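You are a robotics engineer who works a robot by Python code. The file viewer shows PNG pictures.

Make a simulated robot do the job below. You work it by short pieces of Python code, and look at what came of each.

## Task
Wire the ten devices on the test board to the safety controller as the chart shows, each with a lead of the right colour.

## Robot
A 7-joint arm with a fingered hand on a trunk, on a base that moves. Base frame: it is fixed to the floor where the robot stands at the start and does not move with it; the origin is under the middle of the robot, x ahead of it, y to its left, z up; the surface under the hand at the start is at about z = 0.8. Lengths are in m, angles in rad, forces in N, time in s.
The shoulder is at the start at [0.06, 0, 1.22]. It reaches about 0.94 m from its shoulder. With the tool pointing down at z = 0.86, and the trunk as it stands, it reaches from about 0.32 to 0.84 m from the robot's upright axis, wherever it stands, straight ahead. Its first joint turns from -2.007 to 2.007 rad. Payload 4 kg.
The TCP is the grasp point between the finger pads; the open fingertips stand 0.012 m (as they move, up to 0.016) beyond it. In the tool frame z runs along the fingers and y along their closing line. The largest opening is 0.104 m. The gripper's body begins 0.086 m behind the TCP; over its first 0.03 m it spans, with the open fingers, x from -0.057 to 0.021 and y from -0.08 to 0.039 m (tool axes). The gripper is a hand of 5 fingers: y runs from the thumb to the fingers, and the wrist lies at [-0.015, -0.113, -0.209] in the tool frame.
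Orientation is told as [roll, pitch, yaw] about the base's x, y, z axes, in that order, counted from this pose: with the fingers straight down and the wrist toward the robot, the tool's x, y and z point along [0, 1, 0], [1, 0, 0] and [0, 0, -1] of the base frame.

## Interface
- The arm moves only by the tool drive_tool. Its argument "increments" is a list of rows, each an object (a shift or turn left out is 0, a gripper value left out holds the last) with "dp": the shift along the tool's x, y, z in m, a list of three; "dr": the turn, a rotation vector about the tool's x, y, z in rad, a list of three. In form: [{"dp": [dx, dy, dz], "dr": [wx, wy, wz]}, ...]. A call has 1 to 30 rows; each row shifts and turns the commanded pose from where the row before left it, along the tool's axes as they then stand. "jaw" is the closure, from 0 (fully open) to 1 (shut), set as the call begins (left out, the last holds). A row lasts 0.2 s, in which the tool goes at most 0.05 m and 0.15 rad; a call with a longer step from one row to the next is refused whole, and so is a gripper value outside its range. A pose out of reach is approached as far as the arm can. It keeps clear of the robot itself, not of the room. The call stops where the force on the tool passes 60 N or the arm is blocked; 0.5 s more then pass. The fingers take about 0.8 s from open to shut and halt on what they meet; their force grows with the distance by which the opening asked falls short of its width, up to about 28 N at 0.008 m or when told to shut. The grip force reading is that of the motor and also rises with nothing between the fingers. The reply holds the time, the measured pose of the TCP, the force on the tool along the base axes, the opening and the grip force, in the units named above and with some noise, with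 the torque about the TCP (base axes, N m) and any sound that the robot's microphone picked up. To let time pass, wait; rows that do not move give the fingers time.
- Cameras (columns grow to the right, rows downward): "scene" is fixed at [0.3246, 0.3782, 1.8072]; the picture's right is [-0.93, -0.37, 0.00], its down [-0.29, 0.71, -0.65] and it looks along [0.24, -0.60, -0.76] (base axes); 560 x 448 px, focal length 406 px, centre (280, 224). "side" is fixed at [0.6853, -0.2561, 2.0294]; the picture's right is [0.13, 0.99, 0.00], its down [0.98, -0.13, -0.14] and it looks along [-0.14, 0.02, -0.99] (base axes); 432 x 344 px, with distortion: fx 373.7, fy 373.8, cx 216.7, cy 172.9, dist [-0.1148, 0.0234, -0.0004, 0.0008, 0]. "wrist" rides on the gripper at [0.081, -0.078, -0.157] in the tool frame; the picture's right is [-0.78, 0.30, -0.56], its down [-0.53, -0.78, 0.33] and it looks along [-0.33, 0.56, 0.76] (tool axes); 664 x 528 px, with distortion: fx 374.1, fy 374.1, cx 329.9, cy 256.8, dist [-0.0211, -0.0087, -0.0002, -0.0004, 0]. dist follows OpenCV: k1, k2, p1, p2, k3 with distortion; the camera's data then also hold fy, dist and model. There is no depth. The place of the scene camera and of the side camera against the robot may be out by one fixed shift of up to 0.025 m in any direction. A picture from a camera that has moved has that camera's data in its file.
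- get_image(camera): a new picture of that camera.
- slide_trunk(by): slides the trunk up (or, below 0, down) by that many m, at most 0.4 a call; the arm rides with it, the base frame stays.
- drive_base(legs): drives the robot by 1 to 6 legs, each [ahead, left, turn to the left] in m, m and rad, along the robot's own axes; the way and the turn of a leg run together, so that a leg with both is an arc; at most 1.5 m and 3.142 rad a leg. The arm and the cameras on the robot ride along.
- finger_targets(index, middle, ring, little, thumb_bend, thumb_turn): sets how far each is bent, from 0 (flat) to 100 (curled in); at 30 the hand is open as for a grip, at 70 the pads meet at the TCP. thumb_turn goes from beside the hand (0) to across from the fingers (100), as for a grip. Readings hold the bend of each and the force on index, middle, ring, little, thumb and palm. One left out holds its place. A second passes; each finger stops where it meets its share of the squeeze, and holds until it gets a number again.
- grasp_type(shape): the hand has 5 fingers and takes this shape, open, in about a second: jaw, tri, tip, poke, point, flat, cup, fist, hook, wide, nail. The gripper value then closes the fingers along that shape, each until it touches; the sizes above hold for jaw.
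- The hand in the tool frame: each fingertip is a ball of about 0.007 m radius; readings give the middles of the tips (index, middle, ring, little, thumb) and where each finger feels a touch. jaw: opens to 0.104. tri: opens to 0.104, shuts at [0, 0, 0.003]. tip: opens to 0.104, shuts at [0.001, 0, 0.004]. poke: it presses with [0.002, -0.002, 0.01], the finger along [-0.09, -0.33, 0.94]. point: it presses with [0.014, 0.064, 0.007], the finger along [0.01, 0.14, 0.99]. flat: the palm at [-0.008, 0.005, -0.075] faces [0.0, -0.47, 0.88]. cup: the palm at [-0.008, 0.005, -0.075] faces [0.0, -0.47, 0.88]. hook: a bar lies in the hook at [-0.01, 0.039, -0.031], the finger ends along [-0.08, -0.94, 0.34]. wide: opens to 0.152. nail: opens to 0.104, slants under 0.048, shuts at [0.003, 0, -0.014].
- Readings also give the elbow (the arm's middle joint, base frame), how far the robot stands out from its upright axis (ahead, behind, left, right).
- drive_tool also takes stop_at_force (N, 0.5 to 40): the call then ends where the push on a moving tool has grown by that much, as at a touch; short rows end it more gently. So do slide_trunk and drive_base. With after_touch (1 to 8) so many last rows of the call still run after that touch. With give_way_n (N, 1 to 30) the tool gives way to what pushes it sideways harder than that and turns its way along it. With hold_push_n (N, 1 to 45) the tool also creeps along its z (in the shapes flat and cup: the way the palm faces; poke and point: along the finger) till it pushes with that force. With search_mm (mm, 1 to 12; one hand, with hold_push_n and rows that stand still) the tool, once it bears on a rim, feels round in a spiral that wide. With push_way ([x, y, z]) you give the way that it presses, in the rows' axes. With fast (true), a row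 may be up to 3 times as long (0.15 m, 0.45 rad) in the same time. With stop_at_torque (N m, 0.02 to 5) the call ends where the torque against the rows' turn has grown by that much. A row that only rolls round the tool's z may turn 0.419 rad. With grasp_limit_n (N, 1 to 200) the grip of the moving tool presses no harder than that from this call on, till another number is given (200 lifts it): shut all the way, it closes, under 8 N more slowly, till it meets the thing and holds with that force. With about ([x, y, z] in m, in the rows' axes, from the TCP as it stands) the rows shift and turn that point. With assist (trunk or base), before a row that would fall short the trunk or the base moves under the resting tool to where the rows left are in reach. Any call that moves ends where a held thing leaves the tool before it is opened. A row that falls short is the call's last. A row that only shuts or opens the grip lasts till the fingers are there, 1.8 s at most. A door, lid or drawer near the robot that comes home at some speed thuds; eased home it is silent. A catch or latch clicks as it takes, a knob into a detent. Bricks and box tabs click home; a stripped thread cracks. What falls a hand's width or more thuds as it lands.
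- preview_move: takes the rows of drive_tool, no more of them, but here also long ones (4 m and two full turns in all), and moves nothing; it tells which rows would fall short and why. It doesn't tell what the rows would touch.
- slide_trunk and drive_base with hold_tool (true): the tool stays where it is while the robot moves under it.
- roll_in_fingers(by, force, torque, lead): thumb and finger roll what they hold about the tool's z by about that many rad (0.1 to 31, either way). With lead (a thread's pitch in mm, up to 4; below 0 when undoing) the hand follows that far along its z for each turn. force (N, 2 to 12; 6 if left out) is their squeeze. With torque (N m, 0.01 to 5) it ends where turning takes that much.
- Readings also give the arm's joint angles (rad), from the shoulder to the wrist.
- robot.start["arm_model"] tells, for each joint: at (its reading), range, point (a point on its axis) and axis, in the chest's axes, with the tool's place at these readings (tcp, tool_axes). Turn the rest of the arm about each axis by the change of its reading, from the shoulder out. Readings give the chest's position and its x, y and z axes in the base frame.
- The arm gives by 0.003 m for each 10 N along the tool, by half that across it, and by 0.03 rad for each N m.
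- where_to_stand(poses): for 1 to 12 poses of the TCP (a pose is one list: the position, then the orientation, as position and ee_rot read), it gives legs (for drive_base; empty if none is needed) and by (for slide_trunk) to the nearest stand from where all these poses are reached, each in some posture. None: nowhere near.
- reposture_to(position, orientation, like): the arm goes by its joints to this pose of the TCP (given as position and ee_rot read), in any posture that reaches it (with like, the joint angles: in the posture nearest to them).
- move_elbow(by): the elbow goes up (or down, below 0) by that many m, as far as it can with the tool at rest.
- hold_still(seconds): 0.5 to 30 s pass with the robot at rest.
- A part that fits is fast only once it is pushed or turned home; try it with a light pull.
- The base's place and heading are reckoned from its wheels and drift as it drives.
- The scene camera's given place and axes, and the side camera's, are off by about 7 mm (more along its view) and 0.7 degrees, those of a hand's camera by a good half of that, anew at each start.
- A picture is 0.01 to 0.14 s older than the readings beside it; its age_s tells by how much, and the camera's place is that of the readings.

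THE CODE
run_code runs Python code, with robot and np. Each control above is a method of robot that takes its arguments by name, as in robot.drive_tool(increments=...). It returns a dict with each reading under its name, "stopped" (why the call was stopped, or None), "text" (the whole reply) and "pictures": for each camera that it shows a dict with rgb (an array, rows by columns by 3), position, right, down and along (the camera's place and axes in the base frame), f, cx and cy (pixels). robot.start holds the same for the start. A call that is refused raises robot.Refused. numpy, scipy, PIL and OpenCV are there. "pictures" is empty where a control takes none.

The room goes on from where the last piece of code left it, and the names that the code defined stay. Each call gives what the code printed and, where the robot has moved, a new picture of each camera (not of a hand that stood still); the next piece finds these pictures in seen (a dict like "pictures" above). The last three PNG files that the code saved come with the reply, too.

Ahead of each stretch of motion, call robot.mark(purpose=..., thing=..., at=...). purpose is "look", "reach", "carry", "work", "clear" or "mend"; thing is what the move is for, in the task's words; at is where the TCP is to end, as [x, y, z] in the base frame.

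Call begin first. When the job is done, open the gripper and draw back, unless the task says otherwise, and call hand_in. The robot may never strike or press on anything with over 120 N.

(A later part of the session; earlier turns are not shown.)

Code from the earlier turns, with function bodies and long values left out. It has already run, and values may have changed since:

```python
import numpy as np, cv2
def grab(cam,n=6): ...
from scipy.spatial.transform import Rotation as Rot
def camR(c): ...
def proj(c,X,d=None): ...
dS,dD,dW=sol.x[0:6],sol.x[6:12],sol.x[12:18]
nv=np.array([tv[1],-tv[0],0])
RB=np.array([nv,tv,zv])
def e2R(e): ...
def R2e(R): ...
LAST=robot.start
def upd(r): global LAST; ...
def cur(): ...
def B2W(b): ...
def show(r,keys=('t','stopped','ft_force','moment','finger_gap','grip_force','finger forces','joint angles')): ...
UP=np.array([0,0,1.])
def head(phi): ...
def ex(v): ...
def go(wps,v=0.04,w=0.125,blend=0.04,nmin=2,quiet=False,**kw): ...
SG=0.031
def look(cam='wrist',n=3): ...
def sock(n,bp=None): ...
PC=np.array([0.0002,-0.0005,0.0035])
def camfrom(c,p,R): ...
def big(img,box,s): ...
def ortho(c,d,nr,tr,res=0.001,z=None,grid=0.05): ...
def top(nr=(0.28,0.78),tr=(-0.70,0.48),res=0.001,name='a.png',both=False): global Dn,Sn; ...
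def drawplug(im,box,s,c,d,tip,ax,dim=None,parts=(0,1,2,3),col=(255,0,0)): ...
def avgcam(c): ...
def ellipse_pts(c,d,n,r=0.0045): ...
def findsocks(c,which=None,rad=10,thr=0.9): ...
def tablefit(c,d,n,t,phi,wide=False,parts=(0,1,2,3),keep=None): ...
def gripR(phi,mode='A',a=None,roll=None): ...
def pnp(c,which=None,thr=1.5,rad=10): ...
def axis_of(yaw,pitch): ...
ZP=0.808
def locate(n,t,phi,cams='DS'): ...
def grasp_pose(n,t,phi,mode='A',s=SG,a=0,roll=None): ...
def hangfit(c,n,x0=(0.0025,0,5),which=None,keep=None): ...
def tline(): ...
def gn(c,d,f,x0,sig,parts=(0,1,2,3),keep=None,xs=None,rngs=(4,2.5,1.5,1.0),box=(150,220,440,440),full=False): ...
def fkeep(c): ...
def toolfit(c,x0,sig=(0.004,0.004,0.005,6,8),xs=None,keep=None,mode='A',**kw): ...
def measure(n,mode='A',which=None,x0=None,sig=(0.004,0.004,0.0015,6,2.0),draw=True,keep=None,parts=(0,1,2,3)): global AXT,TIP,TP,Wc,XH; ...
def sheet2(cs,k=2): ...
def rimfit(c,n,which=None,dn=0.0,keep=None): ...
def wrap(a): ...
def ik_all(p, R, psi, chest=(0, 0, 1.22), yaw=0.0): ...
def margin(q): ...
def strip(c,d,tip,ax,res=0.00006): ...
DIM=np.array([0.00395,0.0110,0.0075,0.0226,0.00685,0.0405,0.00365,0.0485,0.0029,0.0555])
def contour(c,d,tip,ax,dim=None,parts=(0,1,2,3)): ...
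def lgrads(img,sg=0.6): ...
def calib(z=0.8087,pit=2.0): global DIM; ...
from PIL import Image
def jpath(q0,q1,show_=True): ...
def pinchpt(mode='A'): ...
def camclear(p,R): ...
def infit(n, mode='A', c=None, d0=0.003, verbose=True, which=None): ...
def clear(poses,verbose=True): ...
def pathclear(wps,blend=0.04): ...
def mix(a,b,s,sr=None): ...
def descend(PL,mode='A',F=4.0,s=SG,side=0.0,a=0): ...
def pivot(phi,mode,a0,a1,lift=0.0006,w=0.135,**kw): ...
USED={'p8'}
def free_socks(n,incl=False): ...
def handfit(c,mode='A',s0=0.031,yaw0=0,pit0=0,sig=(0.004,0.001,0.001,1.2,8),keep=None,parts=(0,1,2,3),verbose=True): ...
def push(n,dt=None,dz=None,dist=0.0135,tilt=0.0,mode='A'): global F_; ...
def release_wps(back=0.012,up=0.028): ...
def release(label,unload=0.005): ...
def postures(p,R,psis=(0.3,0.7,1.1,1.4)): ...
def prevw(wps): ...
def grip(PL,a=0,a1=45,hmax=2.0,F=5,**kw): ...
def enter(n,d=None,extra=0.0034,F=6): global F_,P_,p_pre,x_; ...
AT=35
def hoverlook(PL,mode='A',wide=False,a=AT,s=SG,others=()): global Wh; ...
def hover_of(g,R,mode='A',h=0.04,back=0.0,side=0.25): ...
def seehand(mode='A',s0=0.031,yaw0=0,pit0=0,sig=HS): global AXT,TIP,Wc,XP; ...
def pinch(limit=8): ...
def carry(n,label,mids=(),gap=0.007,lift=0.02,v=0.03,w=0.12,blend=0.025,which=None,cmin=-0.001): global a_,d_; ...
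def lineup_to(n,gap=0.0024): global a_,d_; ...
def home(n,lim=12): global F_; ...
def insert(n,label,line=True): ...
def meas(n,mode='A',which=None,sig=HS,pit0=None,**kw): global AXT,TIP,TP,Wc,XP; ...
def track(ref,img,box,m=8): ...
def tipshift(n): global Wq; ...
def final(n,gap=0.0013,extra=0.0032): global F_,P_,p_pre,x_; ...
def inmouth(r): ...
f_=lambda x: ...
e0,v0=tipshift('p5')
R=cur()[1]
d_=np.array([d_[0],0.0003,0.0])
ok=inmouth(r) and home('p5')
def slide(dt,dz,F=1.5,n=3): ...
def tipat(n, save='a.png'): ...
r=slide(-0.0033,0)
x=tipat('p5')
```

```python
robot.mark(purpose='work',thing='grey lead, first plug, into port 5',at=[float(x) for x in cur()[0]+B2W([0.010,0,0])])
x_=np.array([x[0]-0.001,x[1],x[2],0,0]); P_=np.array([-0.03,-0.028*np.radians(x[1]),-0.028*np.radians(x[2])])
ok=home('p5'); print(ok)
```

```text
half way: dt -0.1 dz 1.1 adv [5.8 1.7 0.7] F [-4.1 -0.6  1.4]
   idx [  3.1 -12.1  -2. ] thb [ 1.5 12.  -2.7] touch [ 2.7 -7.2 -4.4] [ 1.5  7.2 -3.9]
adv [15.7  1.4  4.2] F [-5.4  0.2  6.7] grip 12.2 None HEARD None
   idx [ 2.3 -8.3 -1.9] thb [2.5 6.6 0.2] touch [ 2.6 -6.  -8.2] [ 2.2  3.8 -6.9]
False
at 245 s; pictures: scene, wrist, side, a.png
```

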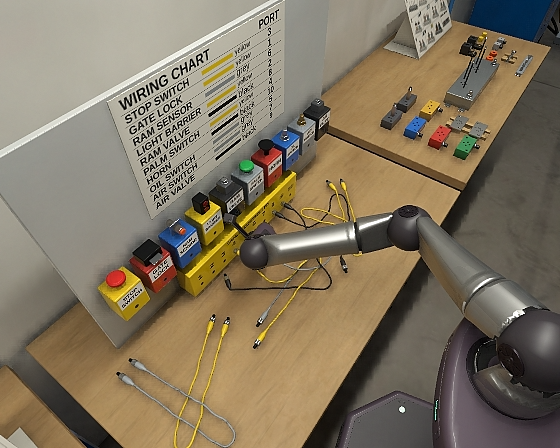

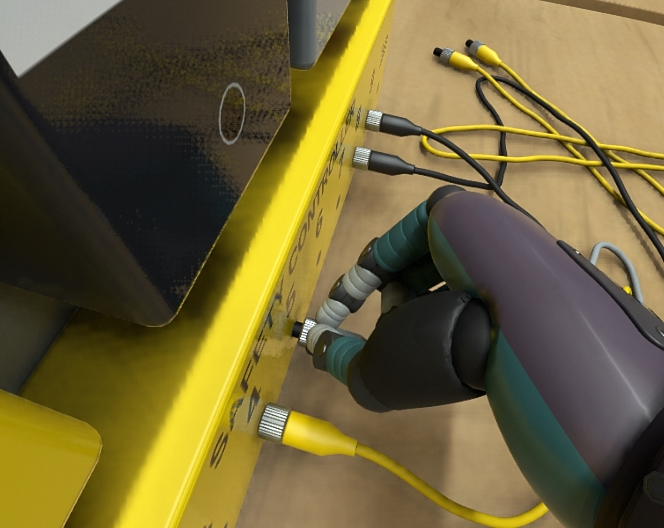

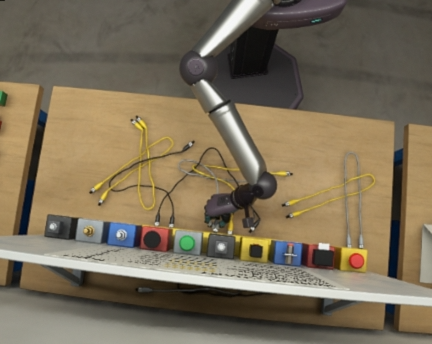

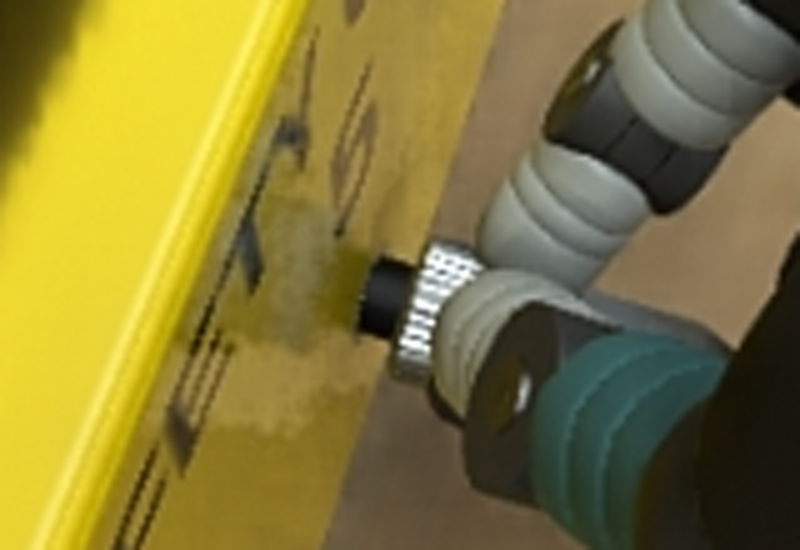

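```python
robot.mark(purpose='mend',thing='grey lead, first plug, in port 5',at=[float(x) for x in cur()[0]-0.012*nv])
R=cur()[1]
r=upd(robot.drive_tool(increments=[dict(dp=list(R.T@B2W([-0.001,0,0.001]))),dict(dp=[0,0,0])],jaw=0.79,grasp_limit_n=8)); show(r)
r=upd(robot.drive_tool(increments=[dict(dp=list(R.T@B2W([-0.0045,0,0])))]*2)); show(r)
c_=avgcam(look(n=4)[0]); tip_,ax_,p_,R_=hangfit(c_,'p5',x0=(0.005,0,10),which=free_socks('p5'),keep=fkeep(c_))
```

```text
TCP(board) [ 0.7226 -0.0948  0.8527] {'t': 246.2, 'stopped': None, 'ft_force': [0.6, -0.4, -0.8], 'moment': [0.0, -0.03, 0.02], 'finger_gap': 0.0221, 'grip_force': 0.0, 'finger forces': [0.1, 0.0, 0.0, 0.0, 0.1, 0.1], 'joint angles': [0.878, 1.887, 1.407, 1.21, 0.492, -1.422, -0.525]}
TCP(board) [ 0.7133 -0.0966  0.8543] {'t': 247.1, 'stopped': None, 'ft_force': [-0.2, 0.8, 0.2], 'moment': [0.0, 0.05, -0.01], 'finger_gap': 0.0202, 'grip_force': 0.1, 'finger forces': [0.1, 0.0, 0.1, 0.1, 0.0, 0.0], 'joint angles': [0.904, 1.885, 1.396, 1.255, 0.489, -1.438, -0.513]}
pnp ['p6', 'p7', 'd5'] shift mm [-1.1  1.8 -0.6] mrad [ 2.3 -1.7  0.2] max res 0.6
depth 6.1 mm yaw -0.7 pitch 2.1, off 0.2 0.2 score 0.52
at 247 s; pictures: scene, wrist, side, a.png
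```

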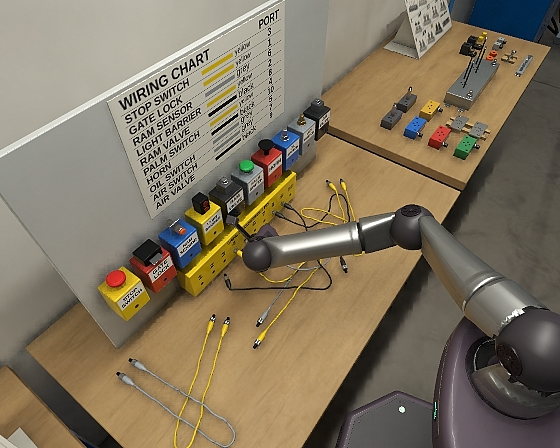

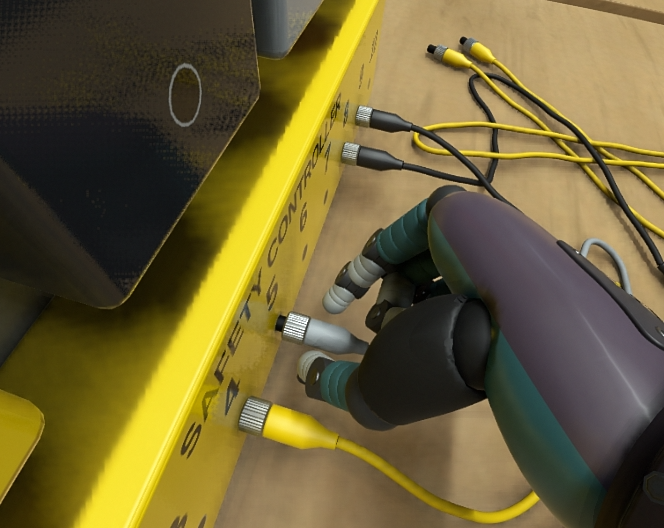

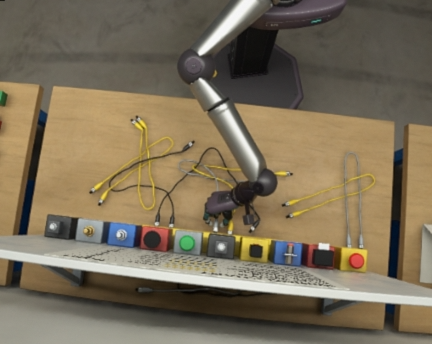

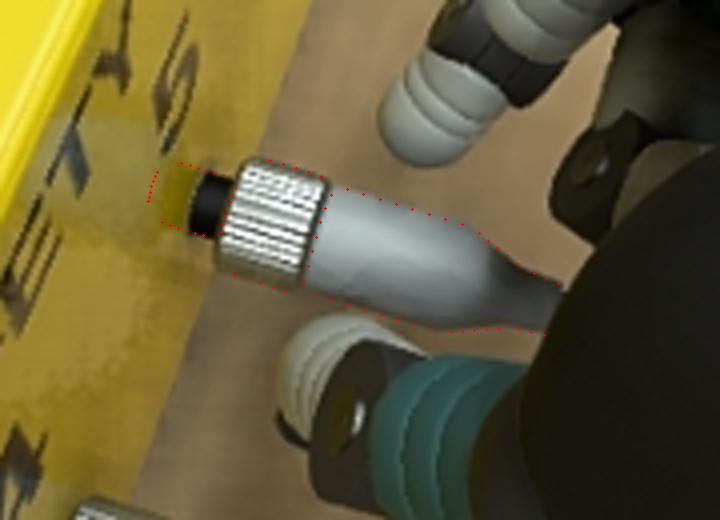

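```python
def regrip(n,tip_,ax_,p_,R_,s=0.032,dz=-0.001,lim=12):
    p,R=cur(); tgt=tip_-s*ax_+UP*dz; sh=tgt-(p_+R_@PC); print('shift',(RB@sh*1e3).round(1))
    r=upd(robot.drive_tool(increments=[dict(dp=list(R.T@sh/2))]*2))
    r=upd(robot.drive_tool(increments=[dict(dp=[0,0,0])],jaw=1.0,grasp_limit_n=lim)); print('gap',r['finger_gap'],r['grip_force'],'F',(RB@np.array(r['ft_force'])).round(1)); tline()
def shove(n,dist,dt=0.0,dz=0.0,lim=12):
    p,R=cur(); k=np.array([0.12,0.23,0.24,0.23,0.18]); l=np.array([0.5,0.5,0,0,0])
    r=upd(robot.drive_tool(increments=[dict(dp=list(R.T@B2W([dist*a,dt*b,dz*b]))) for a,b in zip(k,l)],jaw=1.0,grasp_limit_n=lim,stop_at_force=17))
    print('adv',(RB@(cur()[0]-p)*1e3).round(1),'F',(RB@np.array(r['ft_force'])).round(1),'grip',r['grip_force'],r['stopped'],'HEARD',r.get('heard')); tline()
    c=look(n=2)[0]; Image.fromarray(big(c['rgb'],(220,270,380,380),5)).save('a.png')
    ok='snap' in str(r.get('heard'))
    if ok: USED.add(n)
    return ok
regrip('p5',tip_,ax_,p_,R_,dz=-0.0015)
dl=pinchpt()[1]; print('delta',dl)
if dl is not None and abs(dl)<0.0035:
    robot.mark(purpose='work',thing='grey lead, first plug, into port 5',at=[float(x) for x in cur()[0]+B2W([0.005,0,0])])
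    ok=shove('p5',0.0115,dz=0.0013); print(ok)
```

```text
shift [-1.1 -0.1 -7.3]
gap 0.0091 11.9 F [ 0.2 -1.  -0.1]
   idx [  3.2 -11.5  -2.6] thb [ 1.4 12.7 -2.4] touch [ 2.7 -7.3 -2.2] [ 2.3  8.3 -1. ]
delta 0.0023377932290031614
adv [ 7.5 -1.1  2.3] F [-8.3 -1.1 -1. ] grip 11.9 None HEARD None
   idx [  3.7 -12.1  -3.2] thb [-1.  11.2 -3.1] touch [ 2.6 -7.8 -1.3] [-1.7  6.4 -2.4]
False
at 251 s; pictures: scene, wrist, side, a.png
```

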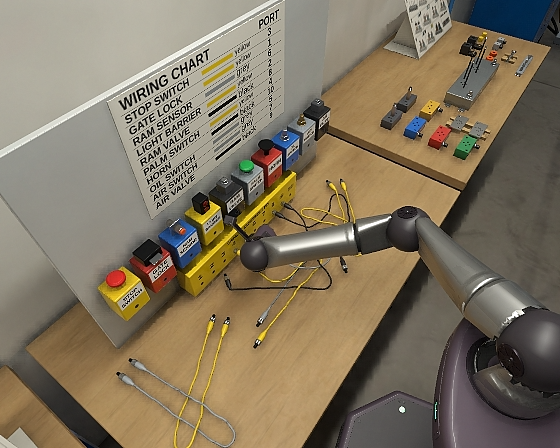

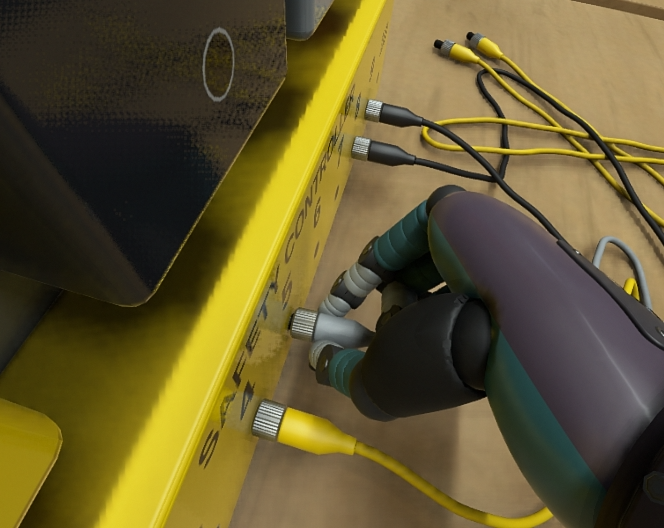

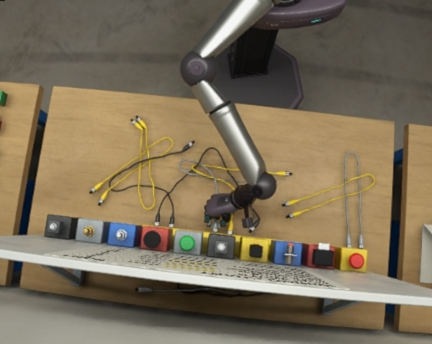

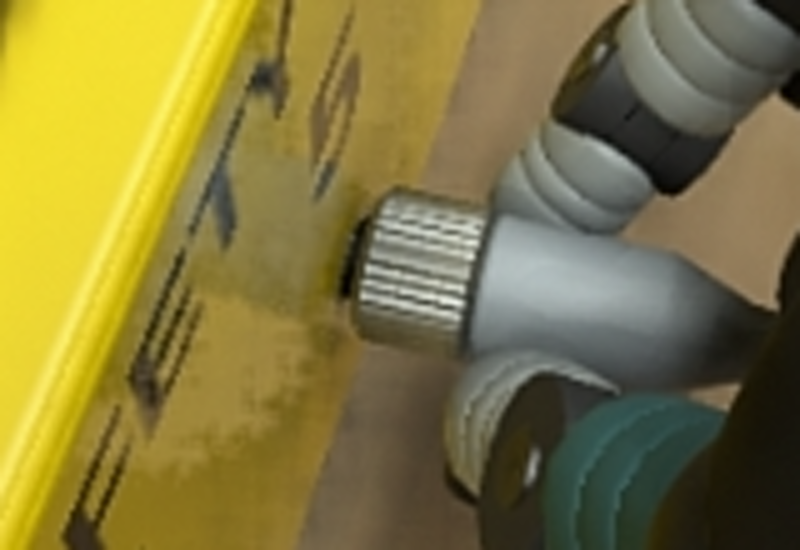

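```python
c_=avgcam(look(n=4)[0]); p_,R_,o_=pnp(c_,free_socks('p5')); cc_=camfrom(c_,p_,R_)
def seated(cc,n,keep=None,box=(150,220,440,440),d0s=(0.007,0.009,0.011),verbose=True):
    f=lambda x:(sock(n)+axis_of(x[1],x[2])*x[0]+B2W([0,x[3],x[4]]),axis_of(x[1],x[2]),DIM); out=[]
    for d0 in d0s:
        for ya in (-6,0,6):
            for pi in (-6,0,6):
                x,sd,cost,st=gn(cc,dW,f,np.array([0.009,0,0,0,0]),[0.005,8,6,0.0004,0.0004],parts=(1,2,3),keep=keep,xs=[d0,ya,pi,0,0],full=True,box=box,rngs=(2.5,1.5,1.0)); out.append((cost+2*(45-sum(v[1] for v in st.values())),x))
    cost,x=min(out,key=lambda o:o[0])
    if verbose: print(n,'depth,yaw,pitch,t,z',(x*[1e3,1,1,1e3,1e3]).round(1),'cost %.0f'%cost)
    return x,f
x,f_=seated(cc_,'p5',fkeep(c_)); box=(240,285,380,375); im=big(c_['rgb'],box,6); drawplug(im,box,6,cc_,dW,*f_(x)[:2],parts=(1,2,3)); Image.fromarray(im).save('a.png')
```

```text
pnp ['p6', 'p7', 'd5'] shift mm [-0.6  0.5 -0.3] mrad [ 1.3 -0.9 -0.2] max res 0.3
p5 depth,yaw,pitch,t,z [ 9.7  2.3 -5.  -0.1  0. ] cost 51
at 251 s; pictures: a.png
```

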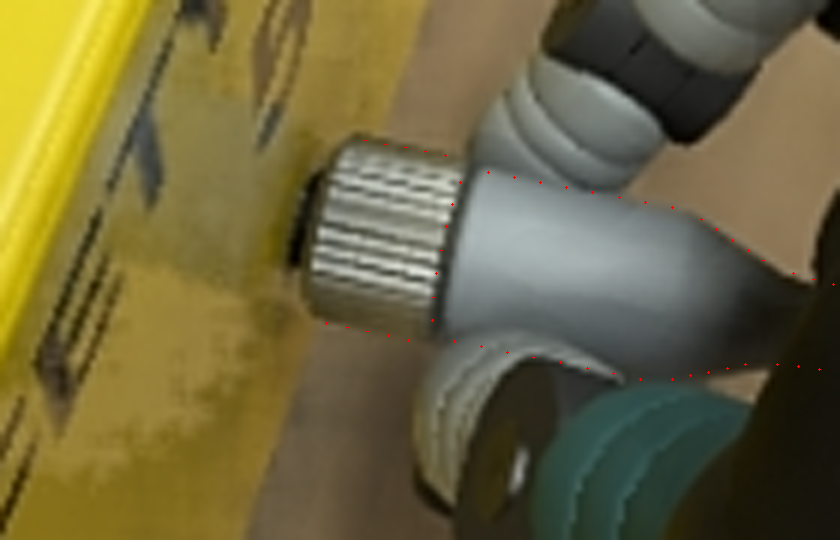

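```python
R=cur()[1]; p=cur()[0]
r=upd(robot.drive_tool(increments=[dict(dp=list(R.T@B2W(v))) for v in ([0.001,0.0006,-0.0008],[0.0016,0.0005,-0.0006],[0.0014,0,0])],stop_at_force=9))
print('adv',(RB@(cur()[0]-p)*1e3).round(1),'F',(RB@np.array(r['ft_force'])).round(1),'grip',r['grip_force'],r['stopped'],'HEARD',r.get('heard')); tline()
c=look(n=2)[0]; Image.fromarray(big(c['rgb'],(220,270,380,380),5)).save('a.png')
if 'snap' in str(r.get('heard')): USED.add('p5'); top(both=True,name='b.png')
```

```text
adv [ 3.1  0.7 -1.9] F [-9.9 -0.7  0.3] grip 11.8 None HEARD snap
   idx [  3.7 -12.1  -3.2] thb [ 0.8 10.9 -2.9] touch [ 2.4 -8.2 -1.8] [-0.2  6.  -1.1]
at 252 s; pictures: scene, wrist, side, a.png, b.png
```

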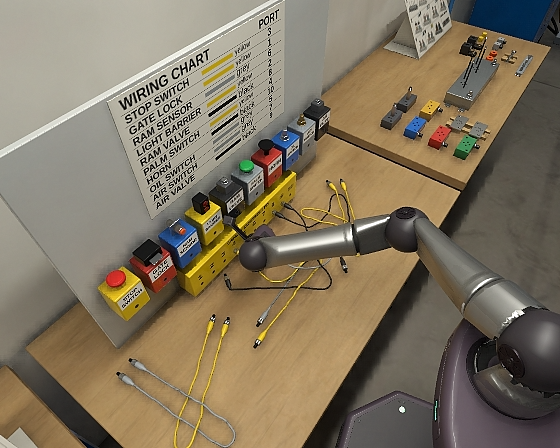

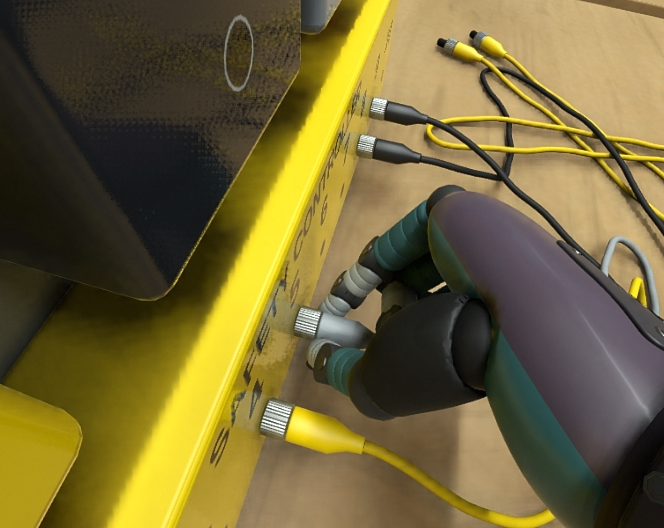

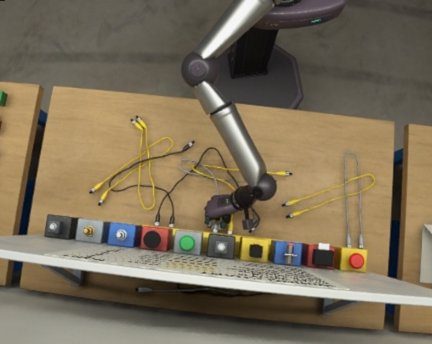

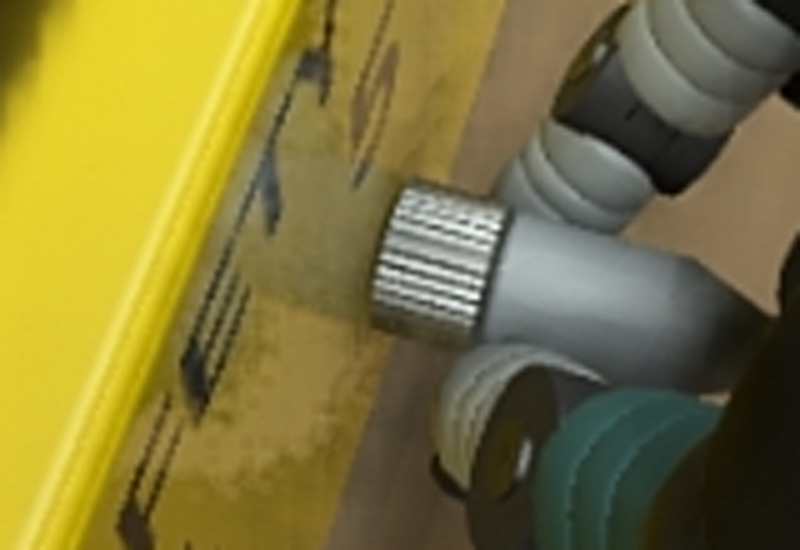

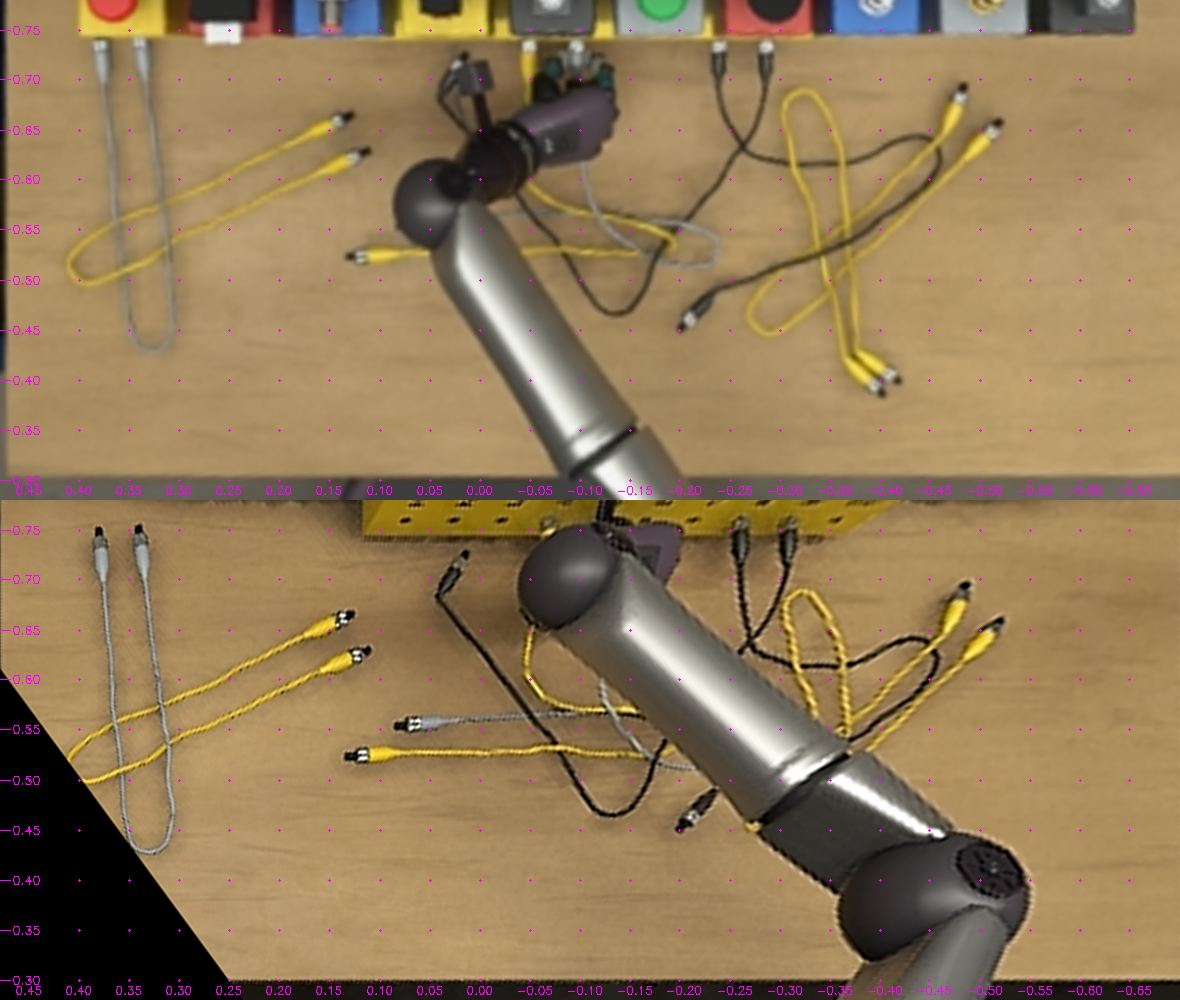

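```python
Dr=grab('side',30)
im=ortho(Dr,dD,(0.86,1.06),(-0.72,0.56),0.001,z=0.803)
im2=np.clip((im.astype(np.float32)/255)**0.6*1.35*255-40,0,255).astype(np.uint8)
im3=ortho(Dr,dD,(0.90,1.02),(-0.40,0.15),0.00043,z=0.803); im3=np.clip((im3.astype(np.float32)/255)**0.6*1.6*255-50,0,255).astype(np.uint8)
W_=max(im2.shape[1],im3.shape[1]); pad=lambda a:np.pad(a,((0,4),(0,W_-a.shape[1]),(0,0)))
Image.fromarray(np.vstack([pad(im2),pad(im3)])).save('a.png')
```

```text
at 252 s; pictures: a.png
```

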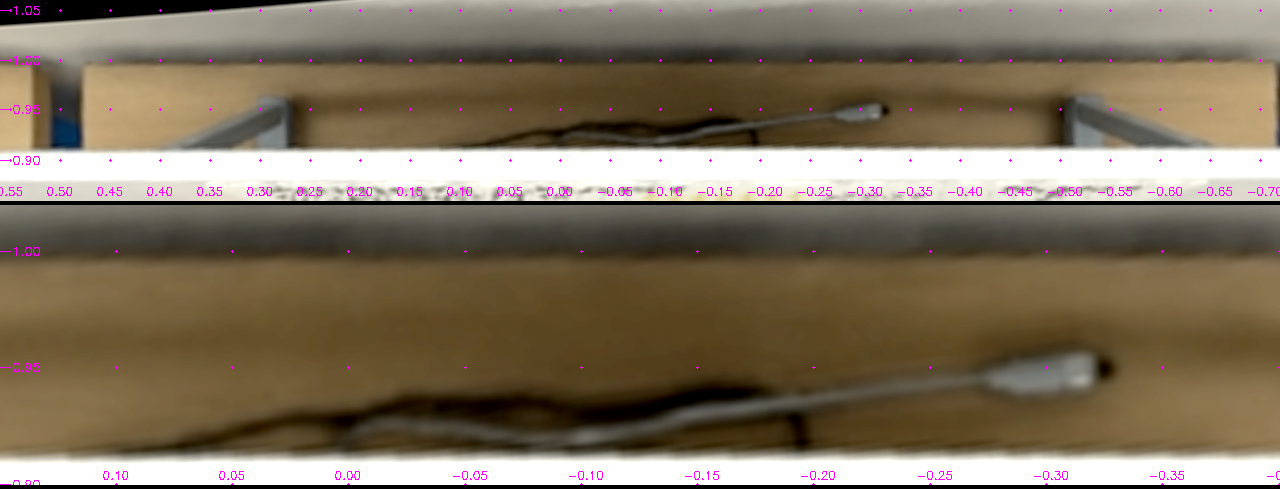

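```python
Dn=grab('side',12); Sn=grab('scene',12)
Image.fromarray(np.vstack([ortho(Dn,dD,(0.36,0.72),(-0.56,-0.16),0.0006),ortho(Sn,dS,(0.36,0.72),(-0.56,-0.16),0.0006)])).save('a.png')
Y={}
for nm,e in dict(YA1=(0.697,-0.484,-22),YA2=(0.66,-0.52,-45),YB1=(0.386,-0.404,-125),YB2=(0.398,-0.421,-118),BR2=(0.452,-0.197,138)).items():
    Y[nm]=locate(*e,'D'); g,R=grasp_pose(*Y[nm],'A',a=AT); print(nm); clear([(g,R)])
    for psi in (0,0.7,1.3): print('   ',psi,[(q.round(1).tolist(),float(round(margin(q),2))) for q,E in ik_all(g,R,psi)])
```

```text
D [  0.6975  -0.4848 -20.8239] 0.99
YA1
clearance [(('little', 'table'), 17), (('index', 'table'), 35), (('thumb', 'table'), 38)]
    0 [([0.8, 1.7, -0.0, 0.6, -1.2, 0.5, 2.6], 0.43), ([0.8, 1.7, -0.0, 0.6, 1.9, -0.5, -0.6], 0.55)]
    0.7 [([1.0, 1.7, 0.7, 0.6, -1.9, 0.7, 2.6], 0.43), ([1.0, 1.7, 0.7, 0.6, 1.2, -0.7, -0.6], 0.55)]
    1.3 [([1.1, 1.9, 1.2, 0.6, -2.4, 0.9, 2.4], 0.47), ([1.1, 1.9, 1.2, 0.6, 0.7, -0.9, -0.7], 0.55)]
D [  0.6608  -0.5212 -41.8563] 0.97
YA2
clearance [(('little', 'table'), 17), (('index', 'table'), 35), (('thumb', 'table'), 38)]
    0 [([0.8, 1.8, -0.0, 0.2, -1.0, 0.9, 2.5], 0.17), ([0.8, 1.8, -0.0, 0.2, 2.2, -0.9, -0.6], 0.17)]
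    0.7 [([0.9, 1.9, 0.7, 0.2, -1.7, 1.0, 2.5], 0.17), ([0.9, 1.9, 0.7, 0.2, 1.4, -1.0, -0.6], 0.17)]
    1.3 [([0.9, 1.9, 1.3, 0.2, -2.3, 1.0, 2.5], 0.17), ([0.9, 1.9, 1.3, 0.2, 0.9, -1.0, -0.6], 0.17)]
D [   0.3841   -0.4044 -131.7335] 0.94
YB1
clearance [(('little', 'table'), 17), (('index', 'table'), 35), (('thumb', 'table'), 38)]
    0 [([0.9, 1.7, -0.0, 0.4, -0.4, 1.7, -2.7], 0.27), ([0.9, 1.7, -0.0, 0.4, 2.7, -1.7, 0.4], 0.13)]
    0.7 [([1.0, 1.8, 0.7, 0.4, -1.1, 1.8, -2.6], 0.17), ([1.0, 1.8, 0.7, 0.4, 2.1, -1.8, 0.5], 0.17)]
    1.3 [([1.1, 1.9, 1.2, 0.4, -1.6, 2.0, -2.6], 0.04), ([1.1, 1.9, 1.2, 0.4, 1.5, -2.0, 0.6], 0.04)]
D [   0.3978   -0.4206 -117.8025] 0.95
YB2
clearance [(('little', 'table'), 17), (('index', 'table'), 35), (('thumb', 'table'), 38)]
    0 [([0.8, 1.6, -0.0, 0.6, -0.5, 1.6, -2.8], 0.18), ([0.8, 1.6, -0.0, 0.6, 2.6, -1.6, 0.3], 0.26)]
    0.7 [([1.0, 1.7, 0.6, 0.6, -1.2, 1.7, -2.7], 0.28), ([1.0, 1.7, 0.6, 0.6, 1.9, -1.7, 0.5], 0.28)]
    1.3 [([1.1, 1.8, 1.2, 0.6, -1.8, 1.9, -2.7], 0.09), ([1.1, 1.8, 1.2, 0.6, 1.4, -1.9, 0.5], 0.09)]
D [  0.4494  -0.1983 138.2304] 1.02
BR2
clearance [(('little', 'table'), 17), (('index', 'table'), 35), (('thumb', 'table'), 38)]
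    0 [([1.0, 1.6, 0.0, 0.8, 0.6, 1.4, -1.7], 0.57), ([1.0, 1.6, 0.0, 0.8, -2.5, -1.4, 1.5], 0.35)]
    0.7 [([1.2, 1.7, 0.6, 0.8, -0.1, 1.4, -1.4], 0.64), ([1.2, 1.7, 0.6, 0.8, 3.1, -1.4, 1.7], -0.22)]
    1.3 [([1.4, 1.8, 1.2, 0.8, -0.7, 1.4, -1.2], 0.56), ([1.4, 1.8, 1.2, 0.8, 2.5, -1.4, 1.9], 0.38)]
at 252 s; pictures: a.png
```

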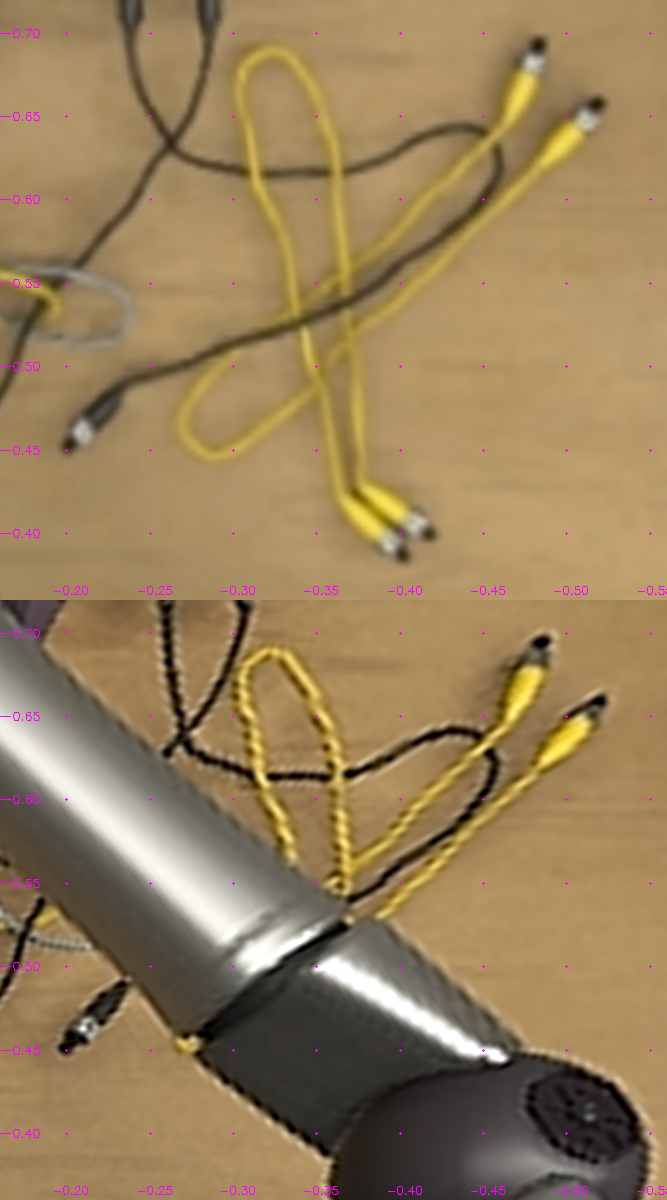

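```python
OC=[np.eye(3),np.zeros(3)]      # odometry correction: true = OC[0]@read + OC[1]
def cur(): return OC[0]@np.array(LAST['position'],float)+OC[1], OC[0]@e2R(LAST['ee_rot'])
def unread(p,R): return [float(x) for x in OC[0].T@(p-OC[1])],[float(x) for x in R2e(OC[0].T@R)]
def chest(): return OC[0]@np.array(LAST['chest position'],float)+OC[1], float(np.arctan2(*(OC[0]@np.array(LAST['chest axes'][0]))[[1,0]]))
def basepose():
    x,y,h=LAST['robot x, y, heading']; p=OC[0]@np.array([x,y,0])+OC[1]; return (RB@p)[:2], h+np.arctan2(OC[0][1,0],OC[0][0,0])-np.arctan2(nv[1],nv[0])
def look(cam='wrist',n=3):
    ims=[];pc=[];Rc=[]
    for i in range(n):
        r=robot.get_image(camera=cam); c=r['pictures'][cam]; ims.append(c['rgb'].astype(np.float32)); pc.append(c['position']);Rc.append(camR(c))
    c=dict(c); c['rgb']=np.clip(np.mean(ims,0),0,255).astype(np.uint8)
    P0=np.mean(pc,0); M0=Rot.from_matrix(np.array(Rc)).mean().as_matrix()
    if cam=='wrist': P0=OC[0]@P0+OC[1]; M0=OC[0]@M0
    c['position']=P0; c['right'],c['down'],c['along']=M0.T
    c['tp'],c['tR']=cur(); c['tips']=np.array(LAST['fingertips'])
    return c,r
def show(r,keys=('t','stopped','ft_force','finger_gap','grip_force','joint angles')):
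    print('TCP(board)',(RB@(OC[0]@np.array(r['position'])+OC[1])).round(4),{k:r.get(k) for k in keys})
def postures(p,R,psis=(0,0.7,1.3),ch=None,yaw=None):
    c0,y0=chest(); ch=c0 if ch is None else ch; yaw=y0 if yaw is None else yaw
    for psi in psis: print('   ',psi,[(q.round(1).tolist(),float(round(margin(q),2))) for q,E in ik_all(p,R,psi,ch,yaw)])
def legs_to(pts):
    # pts: (n,t,heading deg in the board frame); straight ways, the turn runs along
    (n0,t0),h0=basepose(); out=[]
    for n1,t1,h1 in pts:
        h1=np.radians(h1); d=np.array([n1-n0,t1-t0]); dh=h1-h0
        k=1 if abs(dh)<1e-6 else (dh/2)/np.sin(dh/2); a=h0+dh/2
        out.append([float(k*(d[0]*np.cos(a)+d[1]*np.sin(a))),float(k*(-d[0]*np.sin(a)+d[1]*np.cos(a))),float(dh)]); n0,t0,h0=n1,t1,h1
    return out
print(basepose(),chest())
PL=locate(0.631,0.112,-70); g,R=grasp_pose(*PL,'A',a=AT); clear([(g,R),(g+UP*0.035,R)])
postures(g,R,ch=B2W([0.10,0.12,1.22]),yaw=0)
sh=B2W([0.10,0.12,0]); hb=g+UP*0.06-nv*0.04-sh; Rb=gripR(-55,'A',AT)
wps=[release_wps()[0],(B2W([0.62,-0.06,0.895]),gripR(-15,'A',AT)),(hb,Rb)]; print(RB@hb); pathclear(wps,0.03); clear([(hb+sh*s,Rb) for s in np.linspace(0,1,6)]); postures(hb,Rb); print(legs_to([(0.10,0.12,14.1)]))
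```

```text
(array([0.00077176, 0.0030813 ]), np.float64(0.24339192216331224)) (array([ 2.0000e-03, -9.0000e-04,  1.2207e+00]), -9.999999966666667e-05)
D [  0.6304   0.1106 -65.2753] 0.93
S [  0.6314   0.1109 -67.6127] 1.19
clearance [(('little', 'table'), 17), (('cam', 'gate tongue'), 20), (('wrist', 'devices'), 28)]
    0 [([-0.1, 1.4, -0.0, 1.1, -0.6, 1.3, -2.7], 0.34), ([-0.1, 1.4, -0.0, 1.1, 2.6, -1.3, 0.5], 0.27)]
    0.7 [([0.3, 1.5, 0.6, 1.1, -1.2, 1.6, -2.4], 0.41), ([0.3, 1.5, 0.6, 1.1, 2.0, -1.6, 0.7], 0.41)]
    1.3 [([0.5, 1.8, 1.1, 1.1, -1.7, 1.9, -2.4], 0.1), ([0.5, 1.8, 1.1, 1.1, 1.5, -1.9, 0.8], 0.1)]
[0.47718361 0.02091065 0.870746  ]
clearance [(('cam', 'devices'), 20), (('index', 'controller'), 23), (('thumb', 'controller'), 24)]
clearance [(('cam', 'gate tongue'), 73), (('little', 'table'), 77), (('cam', 'devices'), 95)]
    0 [([-0.1, 1.2, 0.0, 1.5, -0.7, 1.2, -2.6], 0.38), ([-0.1, 1.2, 0.0, 1.5, 2.5, -1.2, 0.5], 0.4)]
    0.7 [([0.3, 1.3, 0.7, 1.5, -1.3, 1.6, -2.3], 0.45), ([0.3, 1.3, 0.7, 1.5, 1.9, -1.6, 0.8], 0.45)]
    1.3 [([0.6, 1.7, 1.1, 1.5, -1.7, 2.0, -2.3], 0.04), ([0.6, 1.7, 1.1, 1.5, 1.5, -2.0, 0.8], 0.04)]
[[0.12460134023176585, 0.08939097930987958, 0.0026995023678882124]]
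at 252 s; pictures: none, as the robot has not moved
```

```python
release('grey lead, first plug')
wps[0]=release_wps()[0]
robot.mark(purpose='reach',thing='second yellow lead, first plug',at=[float(x) for x in g])
r=go(wps,v=0.04,w=0.135,blend=0.03,jaw=0.78)
if not r['stopped']:
    r=upd(robot.drive_base(legs=legs_to([(0.10,0.12,14.1)]))); show(r); print(basepose(),r['text'][:200])
    c_=avgcam(look(n=4)[0]); Image.fromarray(c_['rgb']).save('a.png'); print(findsocks(c_,free_socks('x'),rad=14,thr=1.5))
```

```text
rows 11 err mm [-0.8 -1.3  0.2] deg 0.54
TCP(board) [0.4764 0.0196 0.8709] {'t': 256.5, 'stopped': None, 'ft_force': [-0.3, -0.6, -0.5], 'finger_gap': 0.0227, 'grip_force': 0.0, 'joint angles': [0.611, 1.705, 1.154, 1.536, 1.4, -2.002, 0.834]}
TCP(board) [0.5723 0.1366 0.8699] {'t': 258.2, 'stopped': None, 'ft_force': [-1.2, 0.1, 1.3], 'finger_gap': 0.0227, 'grip_force': 0.1, 'joint angles': [0.611, 1.705, 1.154, 1.534, 1.4, -2.002, 0.834]}
(array([0.09553983, 0.116625  ]), np.float64(0.25039192216331224)) t: 258.2
position: [0.5883, -0.0071, 0.8699]
ee_rot: [0.618, 0.013, -2.774]
ft_force: [-1.2, 0.1, 1.3]
moment: [0.04, -0.02, 0.02]
finger_gap: 0.0227
grip_force: 0.1
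shape: tip
bend: [60.0, 93.0, 95.0
{}
at 258 s; pictures: scene, wrist, side, a.png
```

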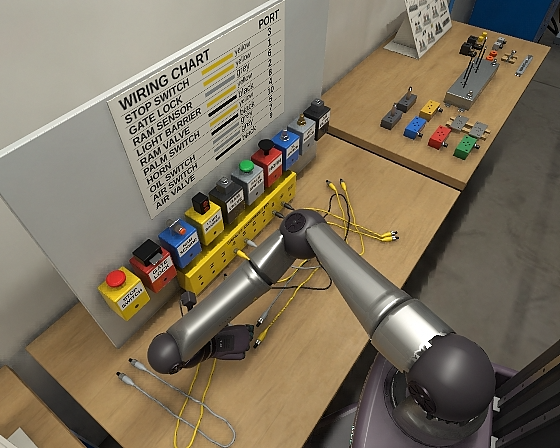

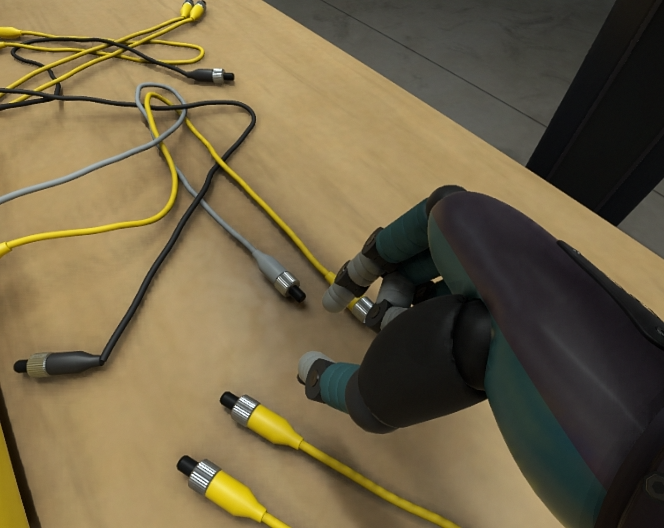

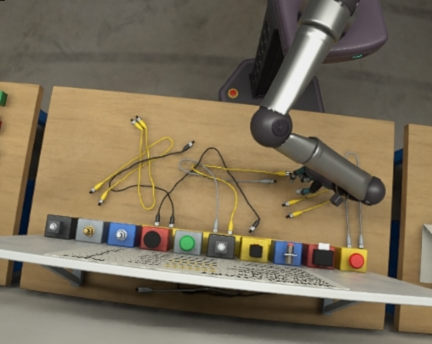

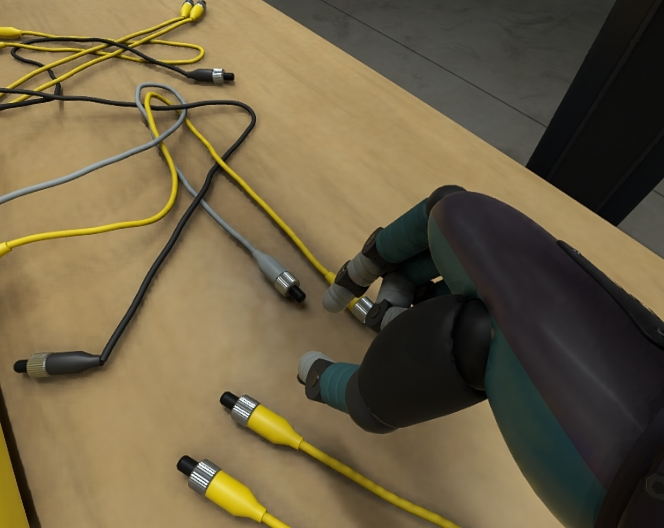

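```python
top(both=True,name='b.png')
def regfit(c,items):
    A=[];B=[]
    for e,cams in items:
        xf=locate(*e,cams); xw,sc=tablefit(c,dW,*xf,wide=True); xw,sc=tablefit(c,dW,*xw,wide=False); print('  wrist',xw.round(4),round(sc,2),'diff',((xf-xw)*[1e3,1e3,1]).round(1)); A.append(xw);B.append(xf)
    return np.array(A),np.array(B)
A_,B_=regfit(c_,[((0.631,0.111,-66),'D'),((0.667,0.127,-68),'D'),((0.727,0.015,-30),'DS'),((0.554,0.087,95),'DS'),((0.4494,-0.198,138),'D')])
```

```text
D [  0.6303   0.1105 -65.7161] 0.96
  wrist [  0.6334   0.11   -66.2126] 1.24 diff [-3.1  0.6  0.5]
D [  0.6663   0.1274 -64.5793] 0.97
  wrist [  0.6696   0.1268 -65.1668] 1.25 diff [-3.4  0.6  0.6]
D [ 7.28200e-01  1.34000e-02 -3.13471e+01] 1.0
S [ 7.25500e-01  1.10000e-02 -9.86491e+01] 0.86
  wrist [ 7.31300e-01  1.24000e-02 -3.24931e+01] 1.04 diff [ -4.4  -0.2 -32.5]
D [5.537e-01 8.570e-02 9.475e+01] 0.72
S [5.5440e-01 8.4900e-02 9.7789e+01] 1.02
  wrist [5.56200e-01 8.46000e-02 9.50359e+01] 0.74 diff [-2.1  0.8  1.2]
D [  0.4495  -0.1983 138.183 ] 1.05
  wrist [  0.4515  -0.2009 137.519 ] 1.12 diff [-2.   2.6  0.7]
at 258 s; pictures: b.png
```

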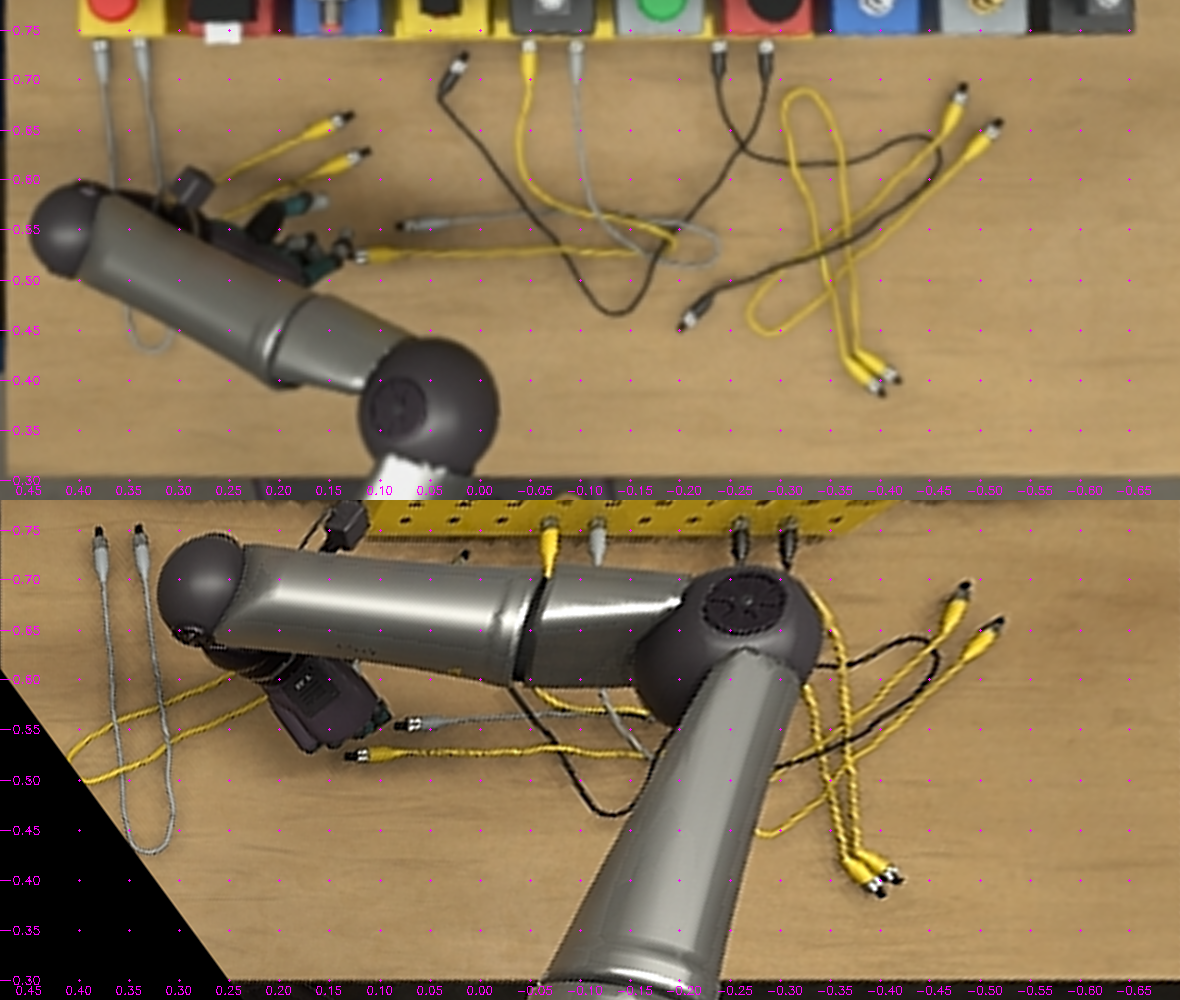

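```python
OC[1]=B2W([-0.002,0.0006,0])
PL=np.array([0.6673,0.1274,-65.0])
def gpose(PL,dphi=0,a=AT,s=SG):
    R=gripR(PL[2]+dphi,'A',a); return B2W([PL[0],PL[1],ZP])-s*head(PL[2])-R@PC,R
for dphi in (0,8,15):
    g,R=gpose(PL,dphi); clear([(g,R),(g+UP*0.03,R)]); postures(g,R,(0.4,0.8))
```

```text
clearance [(('wrist', 'devices'), 0), (('cam', 'gate tongue'), 3), (('cam', 'devices'), 7)]
    0.4 [([0.1, 1.6, 0.4, 0.9, -0.9, 1.5, -2.6], 0.39), ([0.1, 1.6, 0.4, 0.9, 2.2, -1.5, 0.5], 0.46)]
    0.8 [([0.2, 1.6, 0.7, 0.9, -1.3, 1.7, -2.5], 0.31), ([0.2, 1.6, 0.7, 0.9, 1.9, -1.7, 0.6], 0.31)]
clearance [(('cam', 'gate tongue'), 11), (('cam', 'devices'), 17), (('little', 'table'), 17)]
    0.4 [([0.1, 1.5, 0.4, 1.0, -1.0, 1.5, -2.6], 0.37), ([0.1, 1.5, 0.4, 1.0, 2.1, -1.5, 0.5], 0.54)]
    0.8 [([0.2, 1.6, 0.7, 1.0, -1.4, 1.6, -2.6], 0.36), ([0.2, 1.6, 0.7, 1.0, 1.8, -1.6, 0.6], 0.36)]
clearance [(('little', 'table'), 17), (('cam', 'gate tongue'), 20), (('cam', 'devices'), 26)]
    0.4 [([0.1, 1.5, 0.4, 1.1, -1.1, 1.4, -2.6], 0.37), ([0.1, 1.5, 0.4, 1.1, 2.0, -1.4, 0.5], 0.6)]
    0.8 [([0.3, 1.6, 0.7, 1.1, -1.4, 1.6, -2.6], 0.4), ([0.3, 1.6, 0.7, 1.1, 1.7, -1.6, 0.6], 0.4)]
at 258 s; pictures: none, as the robot has not moved
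```

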